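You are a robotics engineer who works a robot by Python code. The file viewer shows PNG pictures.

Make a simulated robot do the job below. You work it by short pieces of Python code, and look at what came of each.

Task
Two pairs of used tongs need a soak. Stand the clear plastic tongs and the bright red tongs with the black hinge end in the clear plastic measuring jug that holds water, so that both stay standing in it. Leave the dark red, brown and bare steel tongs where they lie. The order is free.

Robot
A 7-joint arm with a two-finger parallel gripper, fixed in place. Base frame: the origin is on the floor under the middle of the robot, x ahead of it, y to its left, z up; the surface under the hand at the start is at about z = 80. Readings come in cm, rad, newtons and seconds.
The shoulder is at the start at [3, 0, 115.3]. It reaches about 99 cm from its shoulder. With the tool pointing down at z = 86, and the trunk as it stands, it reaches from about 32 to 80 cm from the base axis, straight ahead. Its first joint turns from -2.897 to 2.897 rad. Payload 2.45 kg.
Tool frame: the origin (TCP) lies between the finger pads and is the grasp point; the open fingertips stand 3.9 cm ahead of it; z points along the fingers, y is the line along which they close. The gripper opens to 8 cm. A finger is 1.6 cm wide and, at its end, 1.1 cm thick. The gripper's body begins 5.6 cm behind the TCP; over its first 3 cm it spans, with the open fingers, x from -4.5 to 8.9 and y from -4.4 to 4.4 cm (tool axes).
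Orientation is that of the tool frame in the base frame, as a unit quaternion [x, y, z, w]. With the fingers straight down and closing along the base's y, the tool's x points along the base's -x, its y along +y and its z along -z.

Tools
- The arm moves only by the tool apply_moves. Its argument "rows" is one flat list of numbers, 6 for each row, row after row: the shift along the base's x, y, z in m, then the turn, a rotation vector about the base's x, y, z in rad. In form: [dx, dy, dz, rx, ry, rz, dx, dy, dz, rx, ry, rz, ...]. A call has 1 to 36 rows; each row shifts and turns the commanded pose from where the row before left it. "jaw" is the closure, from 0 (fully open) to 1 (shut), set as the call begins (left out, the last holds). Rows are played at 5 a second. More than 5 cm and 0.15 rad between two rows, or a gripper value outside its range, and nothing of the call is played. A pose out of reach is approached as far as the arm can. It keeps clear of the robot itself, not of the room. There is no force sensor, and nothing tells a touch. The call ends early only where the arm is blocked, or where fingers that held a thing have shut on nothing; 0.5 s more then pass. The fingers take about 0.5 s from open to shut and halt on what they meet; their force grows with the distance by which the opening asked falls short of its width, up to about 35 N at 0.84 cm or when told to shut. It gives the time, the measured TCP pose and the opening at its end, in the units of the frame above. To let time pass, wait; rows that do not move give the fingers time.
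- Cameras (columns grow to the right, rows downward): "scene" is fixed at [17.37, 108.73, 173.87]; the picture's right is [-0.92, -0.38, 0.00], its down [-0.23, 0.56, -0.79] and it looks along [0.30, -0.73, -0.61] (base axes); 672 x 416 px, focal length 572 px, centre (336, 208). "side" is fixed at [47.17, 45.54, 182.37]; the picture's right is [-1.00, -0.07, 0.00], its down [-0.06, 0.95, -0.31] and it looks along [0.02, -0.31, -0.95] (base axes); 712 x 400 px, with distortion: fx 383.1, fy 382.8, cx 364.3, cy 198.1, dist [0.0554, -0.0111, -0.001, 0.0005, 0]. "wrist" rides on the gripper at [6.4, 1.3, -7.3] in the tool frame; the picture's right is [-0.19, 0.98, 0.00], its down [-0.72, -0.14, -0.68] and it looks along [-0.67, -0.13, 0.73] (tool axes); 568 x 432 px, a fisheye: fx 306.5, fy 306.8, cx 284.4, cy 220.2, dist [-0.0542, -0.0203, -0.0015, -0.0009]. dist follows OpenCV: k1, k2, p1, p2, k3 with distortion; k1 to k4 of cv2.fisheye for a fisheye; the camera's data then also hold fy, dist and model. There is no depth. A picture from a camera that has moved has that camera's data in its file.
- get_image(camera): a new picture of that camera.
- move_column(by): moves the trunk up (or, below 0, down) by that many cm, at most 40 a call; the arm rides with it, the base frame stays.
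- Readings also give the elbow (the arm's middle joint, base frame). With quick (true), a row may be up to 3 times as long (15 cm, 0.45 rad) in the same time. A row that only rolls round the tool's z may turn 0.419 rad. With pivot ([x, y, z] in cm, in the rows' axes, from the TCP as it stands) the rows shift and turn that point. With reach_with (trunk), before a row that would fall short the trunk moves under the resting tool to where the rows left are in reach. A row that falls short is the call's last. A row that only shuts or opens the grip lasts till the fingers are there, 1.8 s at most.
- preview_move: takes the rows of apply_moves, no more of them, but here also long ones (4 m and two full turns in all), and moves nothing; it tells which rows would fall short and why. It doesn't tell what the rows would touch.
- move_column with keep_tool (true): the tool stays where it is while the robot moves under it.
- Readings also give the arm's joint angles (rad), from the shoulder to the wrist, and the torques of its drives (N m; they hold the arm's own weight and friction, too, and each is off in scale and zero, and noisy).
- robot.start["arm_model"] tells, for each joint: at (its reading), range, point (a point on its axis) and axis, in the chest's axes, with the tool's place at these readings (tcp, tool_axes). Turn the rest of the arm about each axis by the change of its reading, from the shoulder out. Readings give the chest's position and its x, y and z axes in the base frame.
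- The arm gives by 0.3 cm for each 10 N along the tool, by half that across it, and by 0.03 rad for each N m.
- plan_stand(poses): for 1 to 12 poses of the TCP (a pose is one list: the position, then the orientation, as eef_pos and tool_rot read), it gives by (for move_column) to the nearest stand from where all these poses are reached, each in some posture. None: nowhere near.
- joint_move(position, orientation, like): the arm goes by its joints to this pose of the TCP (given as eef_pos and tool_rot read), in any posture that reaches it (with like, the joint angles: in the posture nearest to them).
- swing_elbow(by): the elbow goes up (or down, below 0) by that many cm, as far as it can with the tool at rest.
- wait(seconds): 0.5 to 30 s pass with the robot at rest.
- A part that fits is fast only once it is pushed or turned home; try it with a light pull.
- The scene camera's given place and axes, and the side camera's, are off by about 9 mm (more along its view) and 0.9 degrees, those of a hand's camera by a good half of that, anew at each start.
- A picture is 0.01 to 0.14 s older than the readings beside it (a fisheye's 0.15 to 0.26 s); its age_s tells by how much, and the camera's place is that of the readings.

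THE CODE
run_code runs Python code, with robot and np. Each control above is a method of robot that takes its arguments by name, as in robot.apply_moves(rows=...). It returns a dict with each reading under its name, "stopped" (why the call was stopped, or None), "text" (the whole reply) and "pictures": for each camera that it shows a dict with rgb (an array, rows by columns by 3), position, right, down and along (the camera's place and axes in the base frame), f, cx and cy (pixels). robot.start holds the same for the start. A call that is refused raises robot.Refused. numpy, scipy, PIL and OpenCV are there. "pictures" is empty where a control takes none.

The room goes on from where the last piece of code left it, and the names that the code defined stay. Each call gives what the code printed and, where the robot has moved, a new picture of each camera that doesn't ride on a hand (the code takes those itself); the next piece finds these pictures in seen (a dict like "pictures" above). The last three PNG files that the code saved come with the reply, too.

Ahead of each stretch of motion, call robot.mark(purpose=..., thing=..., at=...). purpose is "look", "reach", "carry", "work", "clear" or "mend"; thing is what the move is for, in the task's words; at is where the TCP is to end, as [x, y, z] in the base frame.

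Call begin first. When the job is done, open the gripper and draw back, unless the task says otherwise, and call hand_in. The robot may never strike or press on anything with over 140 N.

Request:
begin()

```text
The code runs in /workdir/runs/start0.
t: 0.0
eef_pos: [50.97, -4.93, 123.62]
tool_rot: [0.0, 1.0, -0.001, 0.0]
width: 7.97
joint angles: [0.147, 0.202, 0.054, 1.751, -0.012, 1.189, -0.091]
joint torques: [-0.2, -15.39, 0.23, -9.52, 0.04, 0.04, 0.12]
elbow: [14.89, -1.59, 154.21]
trunk travel left (down, up): [-18.1, 35.9]
chest position: [-0.01, 0.08, 115.27]
chest axes: [[1.0, -0.0001, -0.0003], [0.0001, 1.0, 0.0], [0.0003, 0.0, 1.0]]
at 0 s; pictures: scene, side
```

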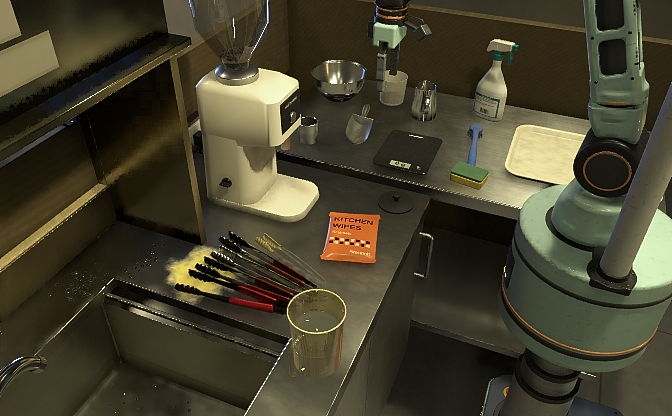

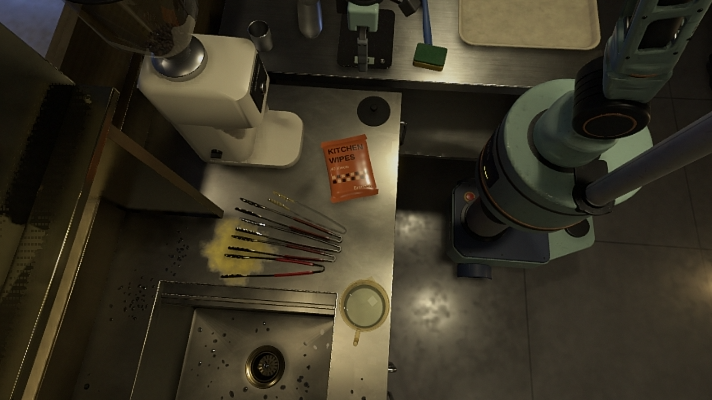

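```python
from PIL import Image
import cv2
print(robot.start.keys())
print(robot.start['arm_model'])
P={}
for c in ['scene','side','wrist']:
    r=robot.get_image(camera=c)
    P[c]=r['pictures'][c]
    print({k:v for k,v in P[c].items() if k!='rgb'})
def crop(p,box,s,name,gamma=1.0):
    a=p['rgb'] if isinstance(p,dict) else p
    a=np.array(a).astype(np.float32)
    a=(255*(a/255)**gamma).astype(np.uint8)
    im=Image.fromarray(a).crop(box)
    im=im.resize((int(im.width*s),int(im.height*s)),Image.BICUBIC)
    im.save(name)
crop(P['scene'],(160,210,370,390),5,'a.png',0.7)
crop(P['side'],(200,170,410,360),5,'b.png',0.7)
crop(P['wrist'],(0,0,568,432),2,'c.png',0.8)
```

```text
dict_keys(['stopped', 'text', 't', 'eef_pos', 'tool_rot', 'width', 'joint angles', 'joint torques', 'elbow', 'trunk travel left (down, up)', 'chest position', 'chest axes', 'pictures', 'arm_model'])
{'at': [0.14731, 0.20228, 0.05341, 1.75091, -0.01152, 1.18857, -0.09058], 'range': [[-2.86234, 2.86234], [-1.46608, 2.05949], [-2.56563, 2.56563], [0.03491, 2.56563], [-2.86234, 2.86234], [-2.00713, 2.00713], [-3.00197, 3.00197]], 'point': [[2.97, 0.0, -17.28], [2.97, 0.0, 0.03], [5.38, -0.36, 11.95], [14.87, -1.56, 38.97], [27.41, -2.74, 38.18], [50.94, -4.88, 28.69], [50.94, -4.88, 21.69]], 'axis': [[0.0003, 0.0, -1.0], [0.1469, 0.9892, 0.0001], [0.1985, -0.0295, 0.9797], [0.0949, 0.9954, 0.0108], [0.9242, -0.0841, -0.3726], [0.0906, 0.9959, 0.0001], [0.0004, 0.0001, -1.0]], 'slides': [False, False, False, False, False, False, False], 'tcp': [50.95, -4.88, 8.32], 'tool_axes': [[-1.0, 0.0002, -0.0004], [0.0002, 1.0, 0.0001], [0.0004, 0.0001, -1.0]]}
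{'position': array([ 17.37, 108.73, 173.87]), 'right': array([-0.9237, -0.3831,  0.    ]), 'down': array([-0.2331,  0.562 , -0.7936]), 'along': array([ 0.304 , -0.7331, -0.6084]), 'f': 571.5, 'cx': 336.0, 'cy': 208.0, 'age_s': 0.106}
{'position': array([ 47.17,  45.54, 182.37]), 'right': array([-0.9978, -0.0662,  0.    ]), 'down': array([-0.0628,  0.9472, -0.3144]), 'along': array([ 0.0208, -0.3137, -0.9493]), 'f': 383.1, 'cx': 364.3, 'cy': 198.1, 'fy': 382.8, 'dist': array([ 0.0554, -0.0111, -0.001 ,  0.0005,  0.    ]), 'model': 'radial', 'age_s': 0.081}
{'position': array([ 44.65,  -3.47, 130.8 ]), 'right': array([1.919e-01, 9.814e-01, 2.000e-04]), 'down': array([ 0.7169, -0.1404,  0.683 ]), 'along': array([ 0.6703, -0.131 , -0.7304]), 'f': 306.5, 'cx': 284.4, 'cy': 220.2, 'fy': 306.8, 'dist': array([-0.0542, -0.0203, -0.0015, -0.0009]), 'model': 'fisheye', 'age_s': 0.168}
at 0 s; pictures: a.png, b.png, c.png
```

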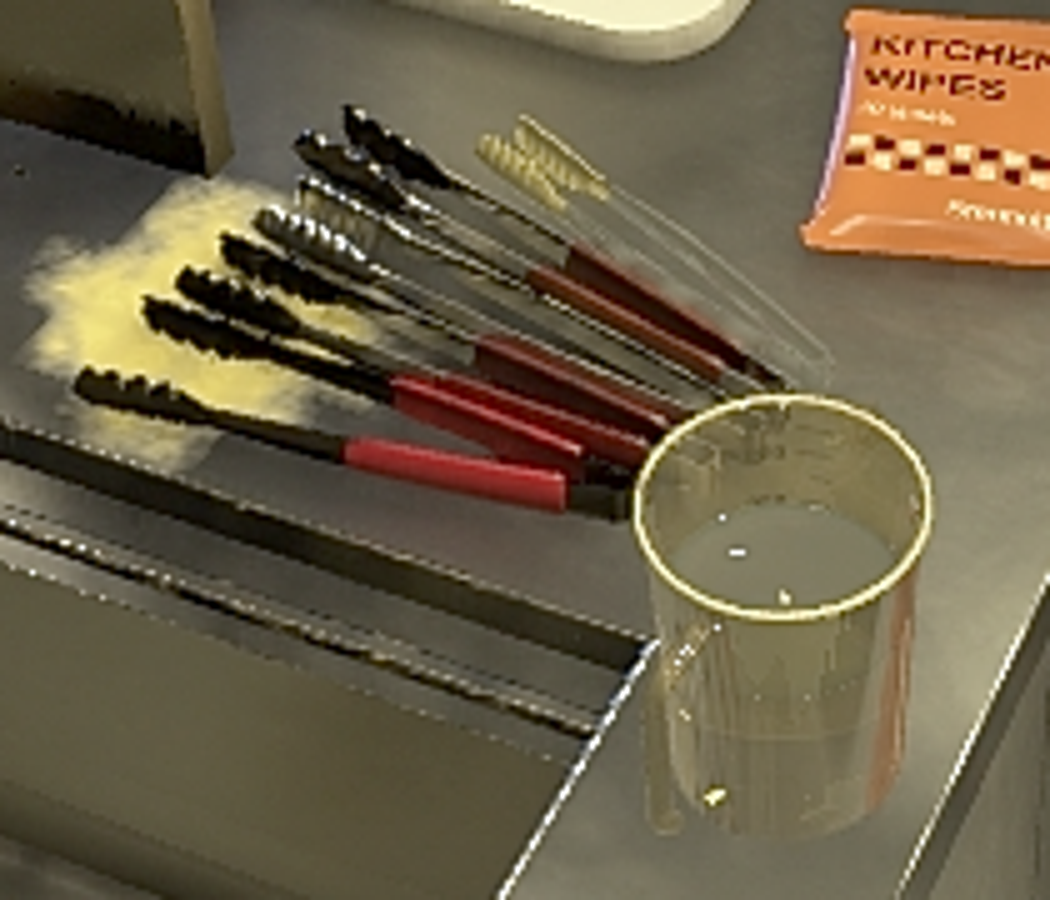

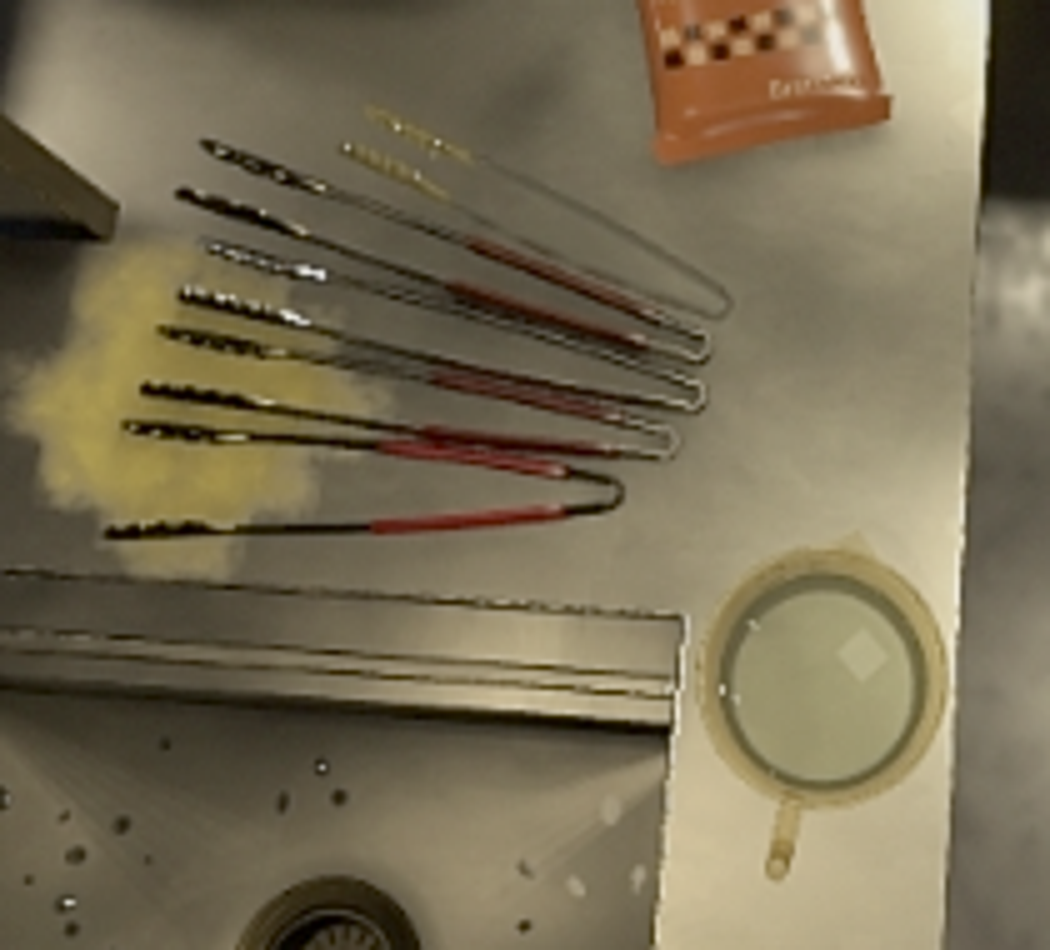

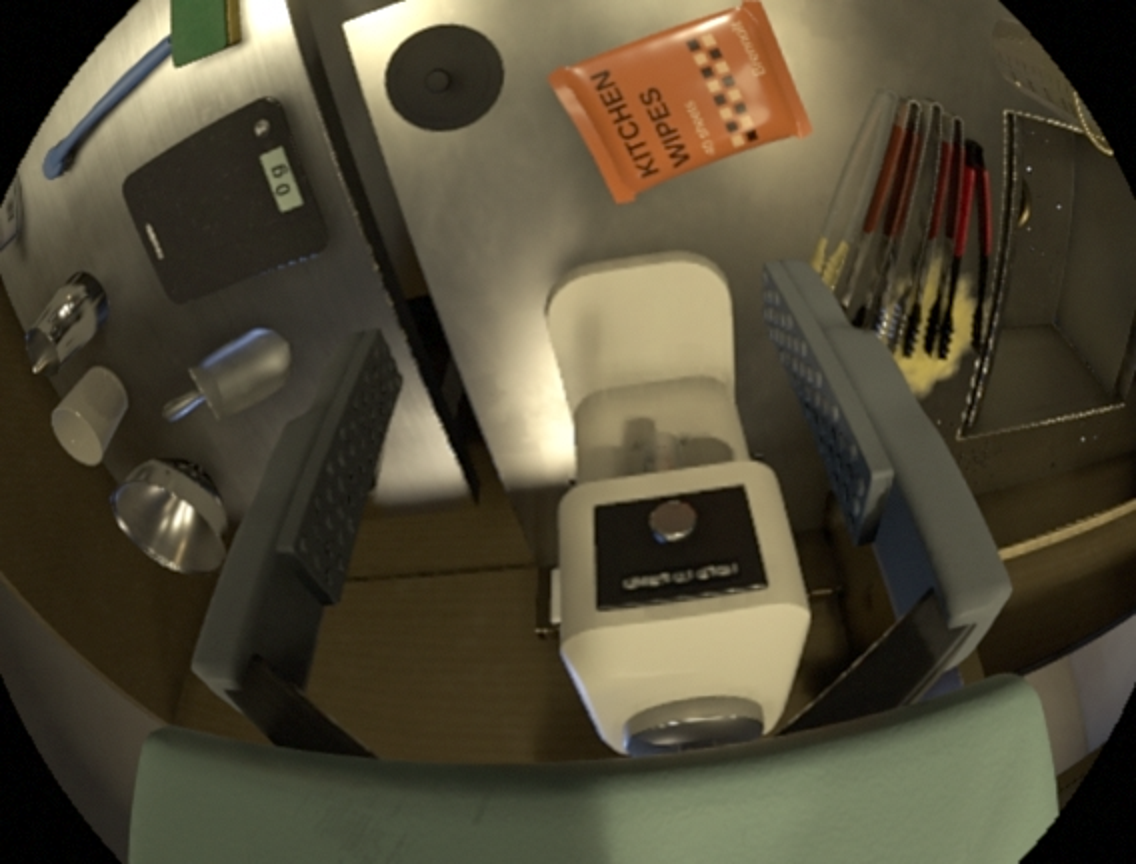

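```python
from scipy.spatial.transform import Rotation as Rot
from scipy.optimize import least_squares
np.set_printoptions(precision=2,suppress=True,linewidth=150)
def K(p): return np.array([[p['f'],0,p['cx']],[0,p.get('fy',p['f']),p['cy']],[0,0,1.]])
def Rc(p): return np.array([p['right'],p['down'],p['along']]).T
def ray(p,uv):
    uv=np.array(uv,float).reshape(1,1,2)
    m=p.get('model')
    if m=='fisheye': n=cv2.fisheye.undistortPoints(uv,K(p),np.array(p['dist'],float))[0,0]
    elif m=='radial': n=cv2.undistortPoints(uv,K(p),np.array(p['dist'],float))[0,0]
    else: n=cv2.undistortPoints(uv,K(p),np.zeros(5))[0,0]
    d=Rc(p)@np.array([n[0],n[1],1]); return np.array(p['position'],float),d/np.linalg.norm(d)
def proj(p,X):
    X=np.array(X,float).reshape(-1,3); c=(X-np.array(p['position']))@Rc(p)
    m=p.get('model')
    if m=='fisheye':
        r=np.hypot(c[:,0],c[:,1]); th=np.arctan2(r,c[:,2]); k=p['dist']
        td=th*(1+k[0]*th**2+k[1]*th**4+k[2]*th**6+k[3]*th**8)
        return np.c_[p['f']*td*c[:,0]/r+p['cx'],p['fy']*td*c[:,1]/r+p['cy']]
    d=np.array(p['dist'],float) if m=='radial' else np.zeros(5)
    return cv2.projectPoints(c,np.zeros(3),np.zeros(3),K(p),d)[0][:,0]
def onz(p,uv,z):
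    o,d=ray(p,uv); return o+d*(z-o[2])/d[2]
def tri(*obs):
    A=np.zeros((3,3));b=np.zeros(3);rs=[]
    for p,uv in obs:
        o,d=ray(p,uv);M=np.eye(3)-np.outer(d,d);A+=M;b+=M@o;rs.append((M,o))
    X=np.linalg.solve(A,b)
    return X,np.array([np.linalg.norm(M@(X-o)) for M,o in rs])
sc,sd,w0=P['scene'],P['side'],P['wrist']
A=lambda u,v:(160+u/5-.5,210+v/5-.5)
B=lambda u,v:(200+u/5-.5,170+v/5-.5)
C=lambda u,v:(u/2-.5,v/2-.5)
for n,a,b,c in [('red tip L',(78,380),(107,533),None),('red tip R',(145,308),(125,428),None),('red sleeve L start',(347,443),(372,527),None),('red sleeve L end',(565,478),(563,512),None),('red sleeve R start',(395,381),(381,447),None),('red sleeve R end',(582,449),(567,470),None),
  ('clear tip 1',(520,122),(368,110),None),('clear tip 2',(480,145),(343,148),None),('clear hinge',(832,362),(730,305),(888,92)),('wipes corner',(803,240),(660,163),(808,135))]:
    obs=[(sc,A(*a)),(sd,B(*b))]
    print(n,*tri(*obs))
    if c: print('   w/ wrist',*tri(*obs,(w0,C(*c))))
print('jug rim',*tri((sc,A(785,506)),(sd,B(824,677))))
print('sink corner',*tri((sc,A(655,643)),(sd,B(688,616)),(w0,C(1006,110))))
print('sink corner',*tri((sc,A(655,643)),(sd,B(688,616))))
crop(sc,(0,0,672,416),2,'a.png',0.6)
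crop(sd,(0,0,712,400),2,'b.png',0.6)
```

```text
red tip L [86.57 36.05 79.42] [0.99 0.99]
red tip R [86.84 30.42 78.92] [0.98 0.98]
red sleeve L start [72.72 35.01 79.92] [1.09 1.09]
red sleeve L end [62.59 33.61 80.53] [0.95 0.95]
red sleeve R start [72.81 30.76 79.85] [1.03 1.03]
red sleeve R end [62.78 31.42 80.15] [1.07 1.07]
clear tip 1 [76.41 11.81 79.53] [1.15 1.15]
clear tip 2 [77.5  14.11 79.42] [1.13 1.13]
clear hinge [54.84 21.82 79.87] [1.02 1.02]
   w/ wrist [54.6  22.57 81.13] [1.02 1.17 0.27]
wipes corner [59.68 13.75 79.01] [1.2 1.2]
   w/ wrist [59.35 14.55 80.17] [1.21 1.3  0.25]
jug rim [48.25 41.59 92.91] [0.88 0.88]
sink corner [55.38 39.06 79.52] [1.21 1.24 0.44]
sink corner [55.87 38.34 77.87] [1.08 1.08]
at 0 s; pictures: a.png, b.png
```

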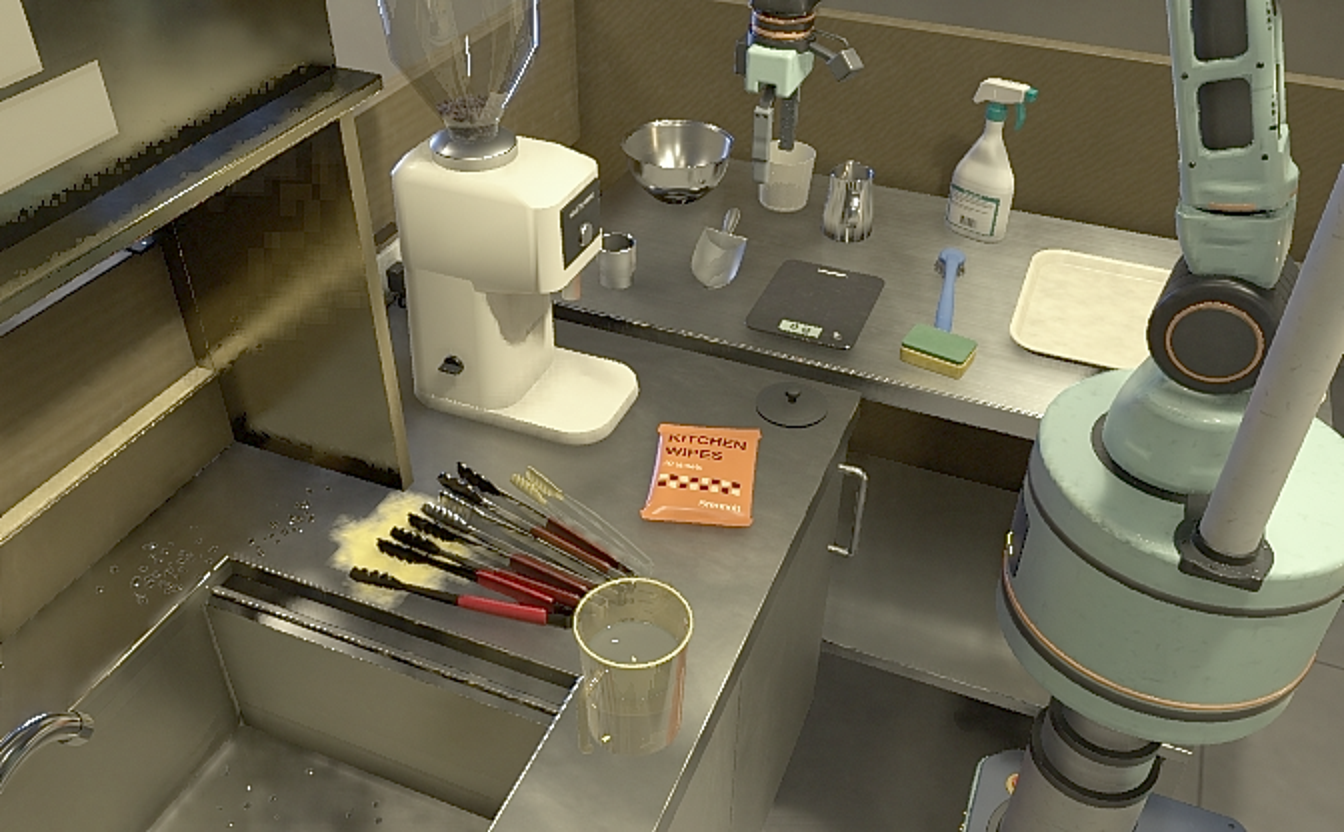

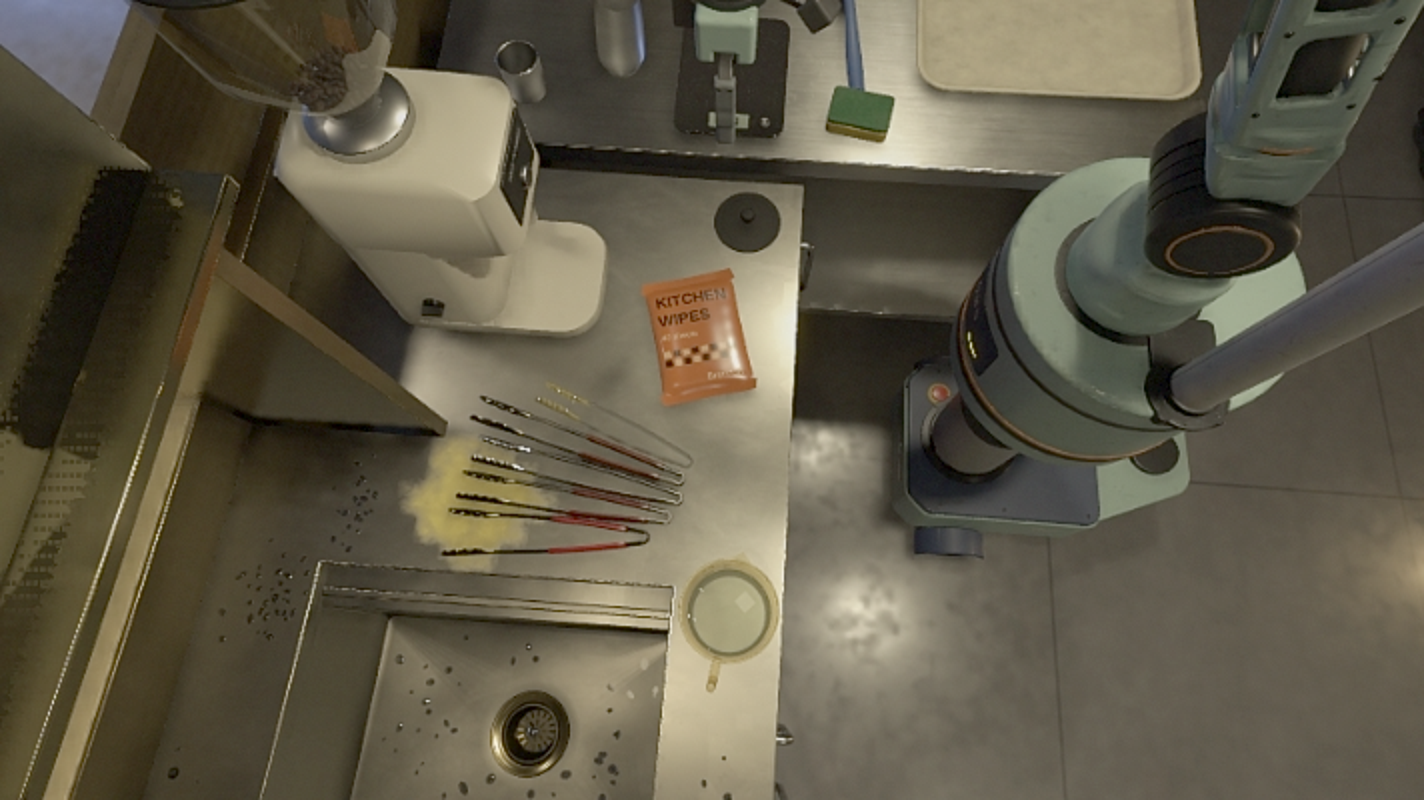

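```python
from PIL import ImageDraw
def sheet(p,pts,name,half=12,s=10,cols=5,gamma=0.6):
    a=(255*(np.array(p['rgb']).astype(np.float32)/255)**gamma).astype(np.uint8)
    n=len(pts);W=(2*half+1)*s
    out=Image.new('RGB',(cols*(W+4),((n+cols-1)//cols)*(W+4)))
    for i,(k,(u,v)) in enumerate(pts.items()):
        M=np.array([[1/s,0,u-(W-1)/2/s],[0,1/s,v-(W-1)/2/s]])
        t=Image.fromarray(cv2.warpAffine(a,M,(W,W),flags=cv2.INTER_CUBIC|cv2.WARP_INVERSE_MAP))
        d=ImageDraw.Draw(t);c=(W-1)/2
        for dx,dy in [(1,0),(-1,0),(0,1),(0,-1)]: d.line([c+dx*6,c+dy*6,c+dx*20,c+dy*20],fill=(0,255,255))
        d.text((2,2),f'{k} {u:.1f},{v:.1f}',fill=(0,255,0))
        out.paste(t,((i%cols)*(W+4),(i//cols)*(W+4)))
    out.save(name)
H=lambda u,v:(u/2-.5,v/2-.5)
O={'sc':dict(w1=H(658,424),w2=H(761,430),w3=H(751,527),w4=H(641,518),knob=H(793,393),cc=H(861,392),sk1=H(582,677),sk2=H(226,557),btn=H(838,337),gk=H(587,235),rs1=A(347,443),rs2=A(565,478),fL=H(760,183),sp=H(963,364)),
   'sd':dict(w1=H(642,285),w2=H(732,269),w3=H(757,387),w4=H(664,405),knob=H(747,215),cc=H(803,184),sk1=H(675,586),sk2=H(319,562),btn=H(765,122),gk=H(525,172),rs1=B(372,527),rs2=B(563,512),fL=H(727,141),sp=H(885,133)),
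   'w0':dict(w1=H(620,204),w2=H(549,76),w3=H(757,1),w4=H(811,133),knob=H(438,80),cc=H(343,23),sk1=H(1006,110),sk2=H(960,437),btn=H(262,127),gk=H(674,520),sp=H(227,45))}
for k,p,n in [('sc',sc,'a.png'),('sd',sd,'b.png'),('w0',w0,'c.png')]: sheet(p,O[k],n)
```

```text
at 0 s; pictures: a.png, b.png, c.png
```

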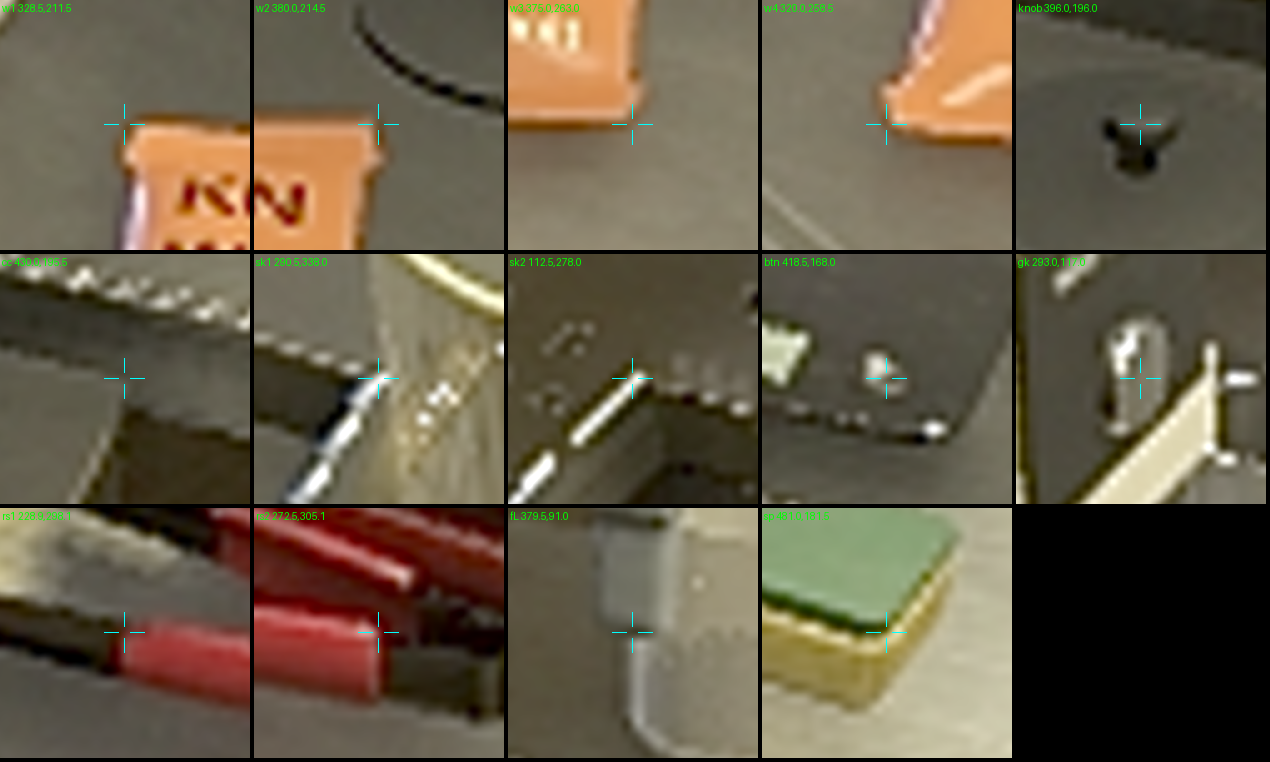

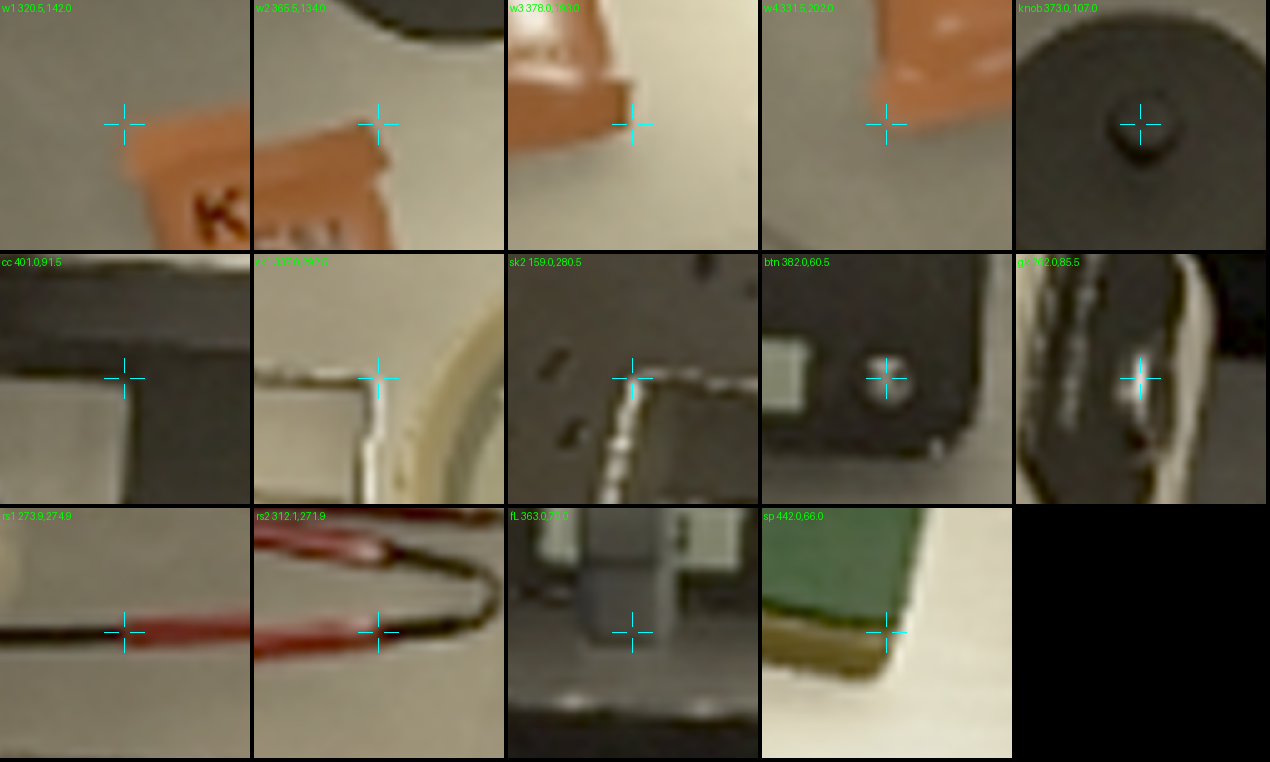

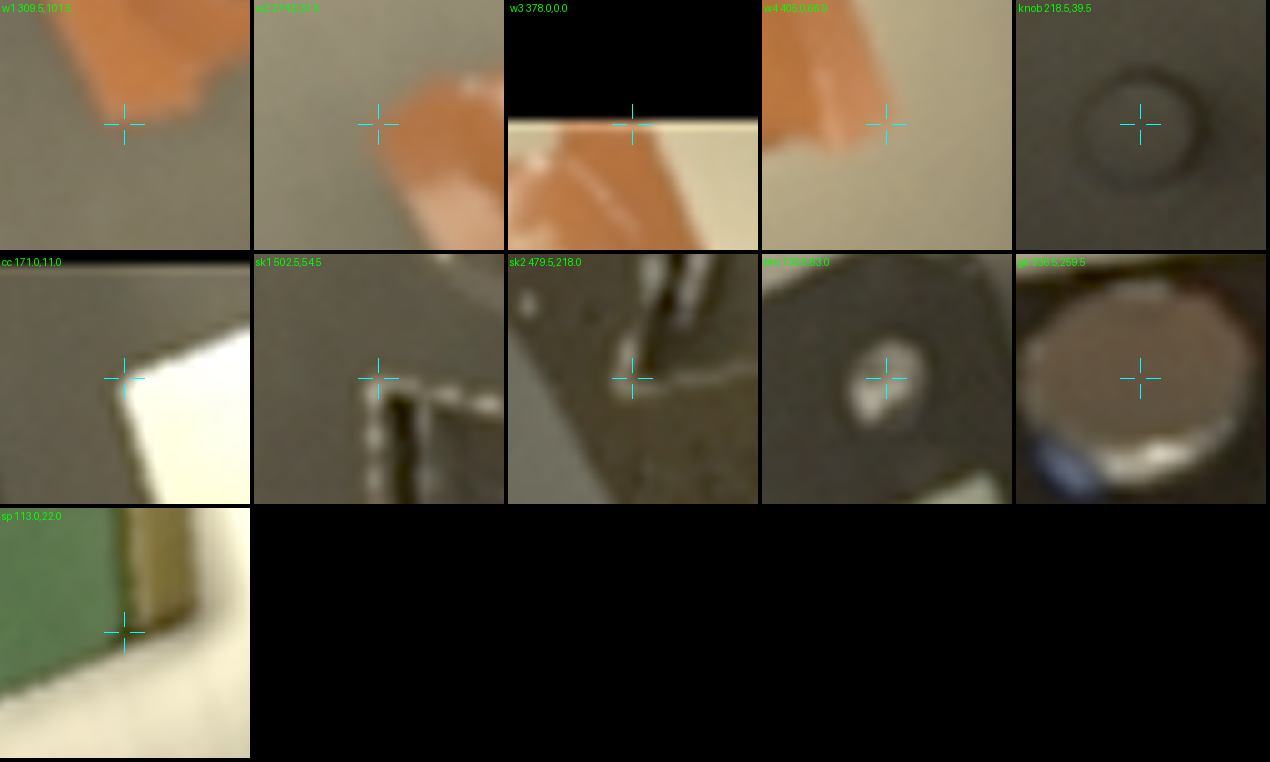

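```python
O={'sc':dict(w1=(329.1,211.0),w2=(379.7,214.2),w3=(375.1,263.0),w4=(320,258.9),knob=(396.1,195.3),cc=(430.6,197.0),sk1=(290.9,337.6),sk2=(113,277.6),btn=(418,167.4),gk=(293.5,117.2),rs1=(229.2,296.9),rs2=(272.6,304.7)),
   'sd':dict(w1=(319.9,144.0),w2=(364.9,133.6),w3=(377.8,193.3),w4=(330.8,204.0),knob=(373.2,106.7),cc=(401.9,91.5),sk1=(337,292.2),sk2=(159,279.7),btn=(382.1,60.6),gk=(262.5,85.8),rs1=(273.9,274.9),rs2=(312.3,271.9)),
   'w0':dict(w1=(307.8,102.2),w2=(272.7,38.2),w4=(407,67.3),knob=(218.4,39.9),cc=(170.3,11.3),sk1=(502,54.6),sk2=(478.2,219.2),btn=(130.6,63.3),gk=(336.5,258.7))}
def zoom(p,box,s,name,pts3=None,pts2=None,gamma=0.6,lines=None,grid=None):
    a=(255*(np.array(p['rgb']).astype(np.float32)/255)**gamma).astype(np.uint8)
    u0,v0,u1,v1=box
    M=np.array([[1/s,0,u0],[0,1/s,v0]])
    t=Image.fromarray(cv2.warpAffine(a,M,(int((u1-u0)*s),int((v1-v0)*s)),flags=cv2.INTER_CUBIC|cv2.WARP_INVERSE_MAP))
    d=ImageDraw.Draw(t)
    q=[]
    if pts3 is not None: q+=list(proj(p,pts3))
    if pts2 is not None: q+=list(pts2)
    for u,v in q:
        x,y=(u-u0)*s,(v-v0)*s; d.ellipse([x-2,y-2,x+2,y+2],fill=(0,255,255))
    for L in (lines or []):
        uv=(proj(p,L)-[u0,v0])*s; d.line([tuple(x) for x in uv],fill=(0,255,0))
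    if name: t.save(name)
    return t
def hcat(ims,name):
    out=Image.new('RGB',(sum(i.width for i in ims),max(i.height for i in ims)));x=0
    for i in ims: out.paste(i,(x,0));x+=i.width
    out.save(name)
p0=np.array(robot.start['eef_pos']);R0=Rot.from_quat(robot.start['tool_rot'])
ft=np.array([[x,y,3.9] for x in(-.8,.8) for y in(-5.1,-4,4,5.1)]+[[0,0,0]])
F=p0+R0.apply(ft)
hcat([zoom(sc,(355,0,440,100),7,None,F),zoom(sd,(335,0,425,90),7,None,F)],'a.png')
zoom(w0,(80,110,520,400),3,'b.png',F)
```

```text
at 0 s; pictures: a.png, b.png
```

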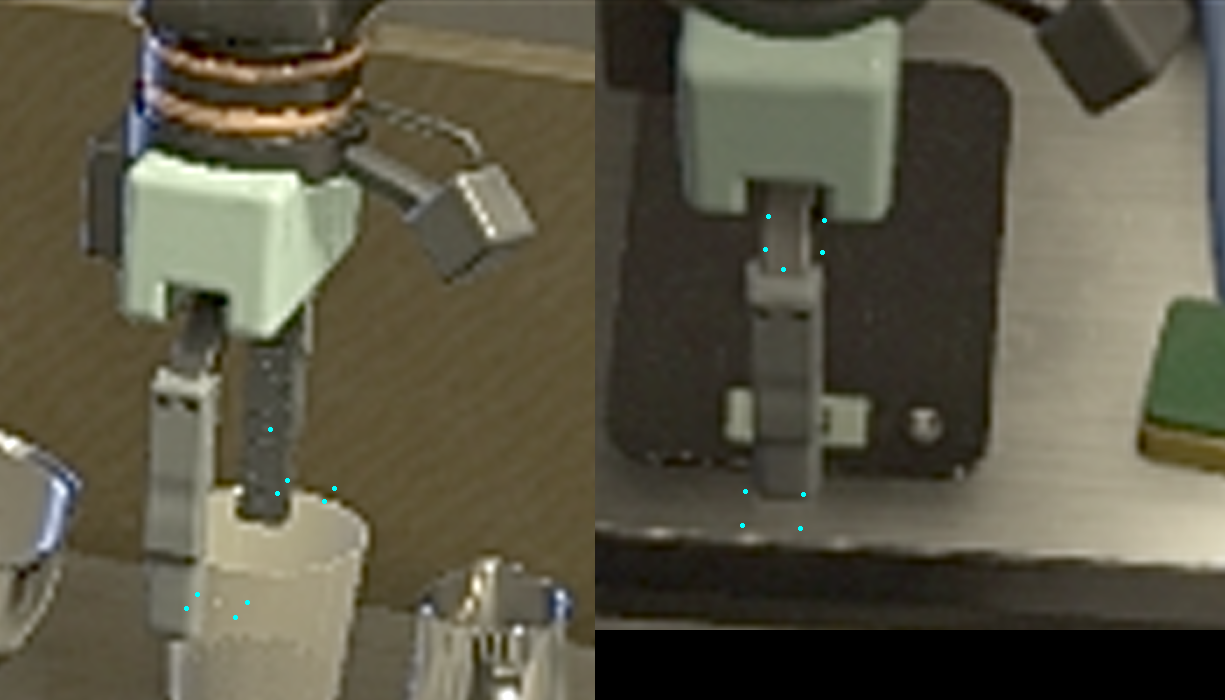

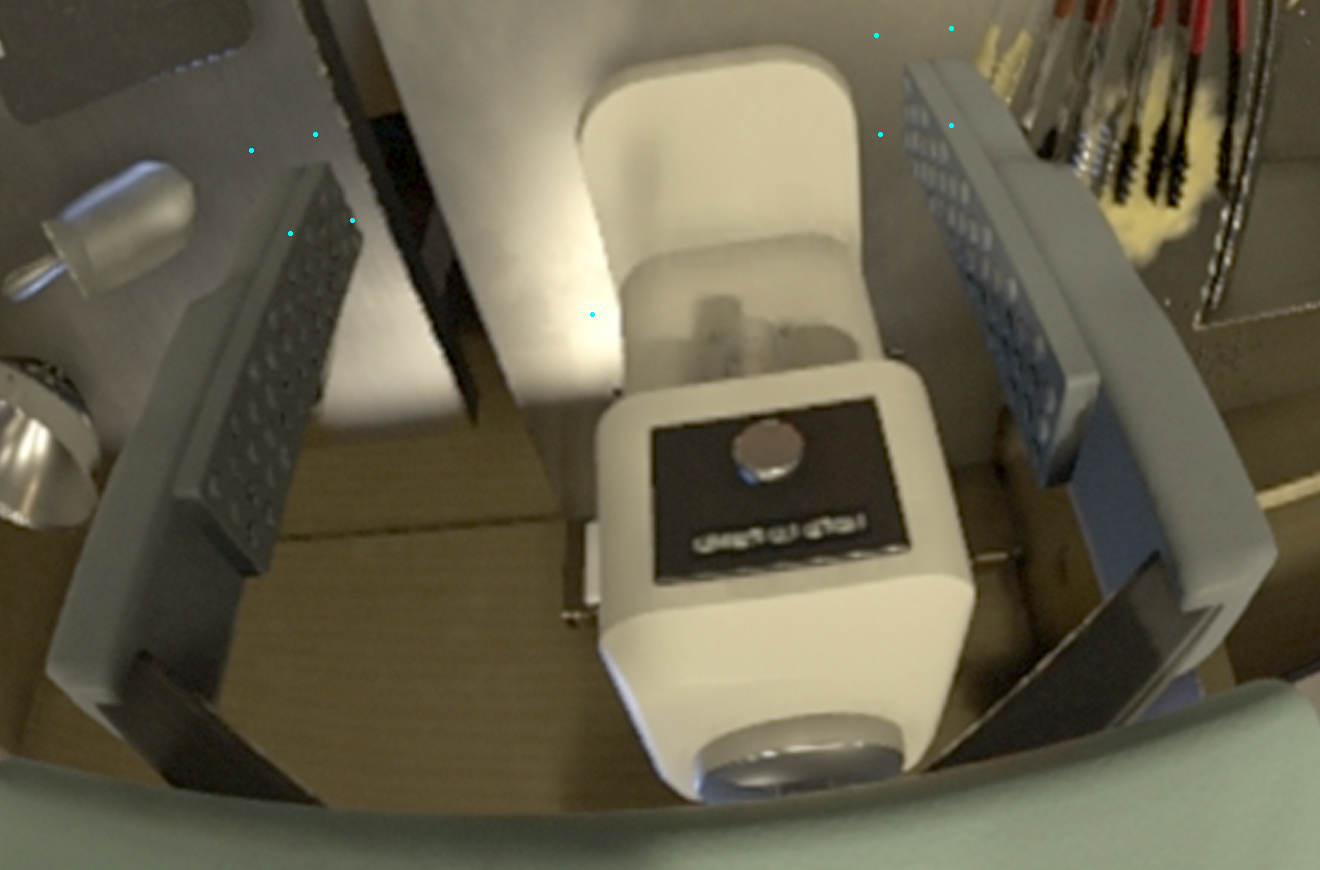

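```python
def corr_fixed(p,x):
    q=dict(p);R=Rot.from_rotvec(x[3:6]).as_matrix()@Rc(p)
    q['position']=np.array(p['position'])+x[:3];q['right'],q['down'],q['along']=R.T;return q
def corr_wrist(p,x):
    q=dict(p);R=Rc(p)@Rot.from_rotvec(x[3:6]).as_matrix()
    q['position']=np.array(p['position'])+Rc(p)@x[:3];q['right'],q['down'],q['along']=R.T;return q
RAW={'sc':sc,'sd':sd,'w0':w0}
Zw=lambda u,v:(80+u/3,110+v/3); Zs=lambda u,v:(355+u/7,v/7); Zd=lambda u,v:(335+(u-595)/7,v/7)
KN=[] # known points: cam, fn(extra)->world, uv, sigma
T0=lambda v:p0+R0.apply(v)
for sx,y,z,uv,sg in [(1,-3.985,'t',(330,163),1),(-1,-3.985,'t',(363,238),1.5),(1,3.985,'t',(906,66),1),(-1,3.985,'t',(908,165),2),(1,-3.985,'r',(196,495),1.5),(-1,-3.985,'r',(262,572),1.5),(1,3.985,'r',(1068,380),1.5),(-1,3.985,'r',(1043,485),1.5)]:
    KN.append(('w0',(lambda e,sx=sx,y=y,z=z:T0([sx*e[0],y,3.9 if z=='t' else e[1]])),Zw(*uv),sg))
for c,v,uv in [('sc',[-.8,5.1,3.9],Zs(150,630)),('sc',[.8,5.1,3.9],Zs(195,640)),('sc',[-.8,-4,3.9],Zs(241,517)),('sc',[.8,-4,3.9],Zs(286,524)),('sd',[-.8,5.1,3.9],Zd(755,495)),('sd',[.8,5.1,3.9],Zd(812,498))]:
    KN.append((c,(lambda e,v=v:T0(v)),uv,1.0))
def cams(x): return {k:(corr_fixed(p,x[0:6]) if k.startswith('sc') else corr_fixed(p,x[6:12]) if k.startswith('sd') else corr_wrist(p,x[12:18])) for k,p in RAW.items()}
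def BA():
    global XB,CM,LM
    names=sorted({n for o in O.values() for n in o if sum(n in oo for oo in O.values())>1})
    X0=[tri(*[(RAW[c],O[c][n]) for c in O if n in O[c]])[0] for n in names]
    def res(x,verbose=False):
        cm=cams(x);X=dict(zip(names,x[21:].reshape(-1,3)));r=[]
        for c in O:
            ns=[n for n in O[c] if n in X]
            e=proj(cm[c],[X[n] for n in ns])-np.array([O[c][n] for n in ns]); r+=list(e.ravel()/0.5)
            if verbose: print(c,{n:tuple(np.round(a,1).tolist()) for n,a in zip(ns,e)})
        for c,f,uv,s in KN:
            e=proj(cm[c],f(x[18:20]))[0]-uv; r+=list(e/s)
            if verbose: print(c,e,end=';')
        for o,sp,sr in [(0,.7,.011),(6,.7,.011),(12,.4,.006)]:
            r+=list(x[o:o+3]/sp)+list(x[o+3:o+6]/sr)
        r+=[(x[18]-.78)/.05]+[(X[n][2]-x[20])/.1 for n in('cc','sk1','sk2')]
        return np.array(r)
    x0=np.r_[np.zeros(18),.78,-1.1,80,np.ravel(X0)]
    s=least_squares(res,x0,loss='soft_l1',x_scale='jac');res(s.x,True)
    XB=s.x;CM=cams(XB);LM=dict(zip(names,XB[21:].reshape(-1,3)))
    sdv=np.sqrt(np.diag(np.linalg.inv(s.jac.T@s.jac)))
    print()
    for o in(0,6,12):print(XB[o:o+3],np.degrees(XB[o+3:o+6]))
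    print('extra',XB[18:21],sdv[18:21]);print(LM)
BA()
```

```text
sc {'w1': (0.5, 0.8), 'w2': (-0.4, 0.0), 'w3': (-0.2, 0.0), 'w4': (-0.7, 0.1), 'knob': (0.0, 0.1), 'cc': (0.3, -0.5), 'sk1': (0.1, 0.1), 'sk2': (0.1, -0.1), 'btn': (-0.1, 0.0), 'gk': (-0.2, -0.0), 'rs1': (0.4, 0.0), 'rs2': (-0.1, -0.0)}
sd {'w1': (-0.1, -1.9), 'w2': (-0.2, -0.3), 'w3': (0.3, -0.1), 'w4': (-0.1, -0.9), 'knob': (0.2, -0.1), 'cc': (-0.4, 0.8), 'sk1': (-0.4, 0.1), 'sk2': (0.2, 0.5), 'btn': (0.1, -0.0), 'gk': (0.8, 2.0), 'rs1': (-0.4, 0.1), 'rs2': (0.1, -0.0)}
w0 {'w1': (0.2, 0.2), 'w2': (-0.0, -0.4), 'w4': (0.1, -0.6), 'knob': (0.1, 0.1), 'cc': (-0.1, -0.1), 'sk1': (-0.2, -0.2), 'sk2': (-0.1, 0.5), 'btn': (0.0, 0.1), 'gk': (-0.2, 0.4)}
w0 [-0.28 -0.37];w0 [0.18 0.93];w0 [-0.18 -0.42];w0 [-0.1  -3.37];w0 [ 0.89 -0.75];w0 [1.14 0.52];w0 [-0.16  1.05];w0 [-0.37 -0.04];sc [-0.17 -0.24];sc [ 0.45 -0.32];sc [ 0.01 -0.29];sc [ 0.31 -0.07];sd [-0.11 -0.4 ];sd [ 0.19 -0.3 ];
[-0.07 -0.09  0.02] [-0.5   0.7  -0.12]
[-0.26 -0.14 -0.77] [ 0.37 -0.15  0.53]
[-0.23 -0.41  0.34] [ 0.08 -0.26 -0.08]
extra [ 0.72 -1.86 79.16] [0.03 0.07 0.36]
{'btn': array([ 47.52, -31.48,  81.89]), 'cc': array([ 40.93, -22.61,  79.14]), 'gk': array([ 73.6 ,  -3.11, 106.71]), 'knob': array([ 49.1 , -15.24,  82.09]), 'rs1': array([71.26, 35.58, 81.93]), 'rs2': array([61.42, 34.11, 82.16]), 'sk1': array([54.96, 38.51, 79.19]), 'sk2': array([101.11,  38.65,  79.14]), 'w1': array([63.94, -3.58, 80.1 ]), 'w2': array([51.07, -7.06, 80.77]), 'w3': array([45.98, 10.98, 80.39]), 'w4': array([58.87, 14.8 , 80.25])}
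at 0 s; pictures: none, as the robot has not moved
```

```python
del O['sd']['gk'],O['sd']['w1']
BA()
def avg(c,n=6):
    ps=[robot.get_image(camera=c)['pictures'][c] for _ in range(n)]
    q=dict(ps[-1]);q['rgb']=np.mean([p['rgb'] for p in ps],0);return q
CM['sc']['rgb']=RAW['sc']['rgb']=avg('scene')['rgb'];CM['sd']['rgb']=RAW['sd']['rgb']=avg('side')['rgb']
hcat([zoom(CM['sc'],(280,280,355,385),9,None),zoom(CM['sd'],(332,268,398,352),9,None)],'a.png')
zoom(CM['sd'],(215,185,355,290),10,'b.png')
zoom(CM['sc'],(170,225,335,320),8,'c.png')
```

```text
sc {'w1': (0.7, 0.2), 'w2': (-0.4, 0.0), 'w3': (-0.2, 0.0), 'w4': (-0.7, 0.1), 'knob': (-0.0, 0.1), 'cc': (0.2, -0.4), 'sk1': (0.1, 0.1), 'sk2': (0.0, -0.1), 'btn': (-0.1, 0.0), 'gk': (0.1, 0.1), 'rs1': (0.3, 0.0), 'rs2': (-0.1, -0.0)}
sd {'w2': (-0.2, -0.3), 'w3': (0.2, -0.1), 'w4': (-0.1, -0.9), 'knob': (0.3, -0.1), 'cc': (-0.5, 0.8), 'sk1': (-0.3, 0.0), 'sk2': (0.3, 0.4), 'btn': (0.2, 0.0), 'rs1': (-0.3, 0.1), 'rs2': (0.1, -0.0)}
w0 {'w1': (0.1, 0.4), 'w2': (-0.0, -0.4), 'w4': (0.1, -0.5), 'knob': (0.1, 0.1), 'cc': (-0.1, -0.1), 'sk1': (-0.1, -0.1), 'sk2': (-0.2, 0.6), 'btn': (-0.0, 0.0), 'gk': (-0.0, 0.1)}
w0 [-0.36 -0.32];w0 [0.11 1.03];w0 [-0.16 -0.34];w0 [-0.09 -3.24];w0 [ 0.81 -0.81];w0 [1.08 0.52];w0 [-0.16  1.03];w0 [-0.39 -0.  ];sc [-0.24 -0.26];sc [ 0.37 -0.35];sc [-0.08 -0.28];sc [ 0.22 -0.07];sd [ 0.13 -0.04];sd [0.41 0.07];
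[-0.13  0.01 -0.01] [-0.53  0.66 -0.13]
[-0.15 -0.18 -0.57] [ 0.44 -0.08  0.54]
[-0.24 -0.41  0.34] [ 0.09 -0.25 -0.09]
extra [ 0.72 -1.85 79.15] [0.03 0.07 0.36]
{'btn': array([ 47.51, -31.47,  81.91]), 'cc': array([ 40.93, -22.61,  79.13]), 'gk': array([ 73.51,  -3.07, 106.73]), 'knob': array([ 49.1 , -15.23,  82.1 ]), 'rs1': array([71.27, 35.64, 81.96]), 'rs2': array([61.42, 34.16, 82.18]), 'sk1': array([54.95, 38.55, 79.18]), 'sk2': array([101.15,  38.69,  79.13]), 'w1': array([63.88, -3.6 , 80.29]), 'w2': array([51.07, -7.05, 80.77]), 'w3': array([45.97, 11.  , 80.38]), 'w4': array([58.87, 14.81, 80.24])}
at 0 s; pictures: a.png, b.png, c.png
```

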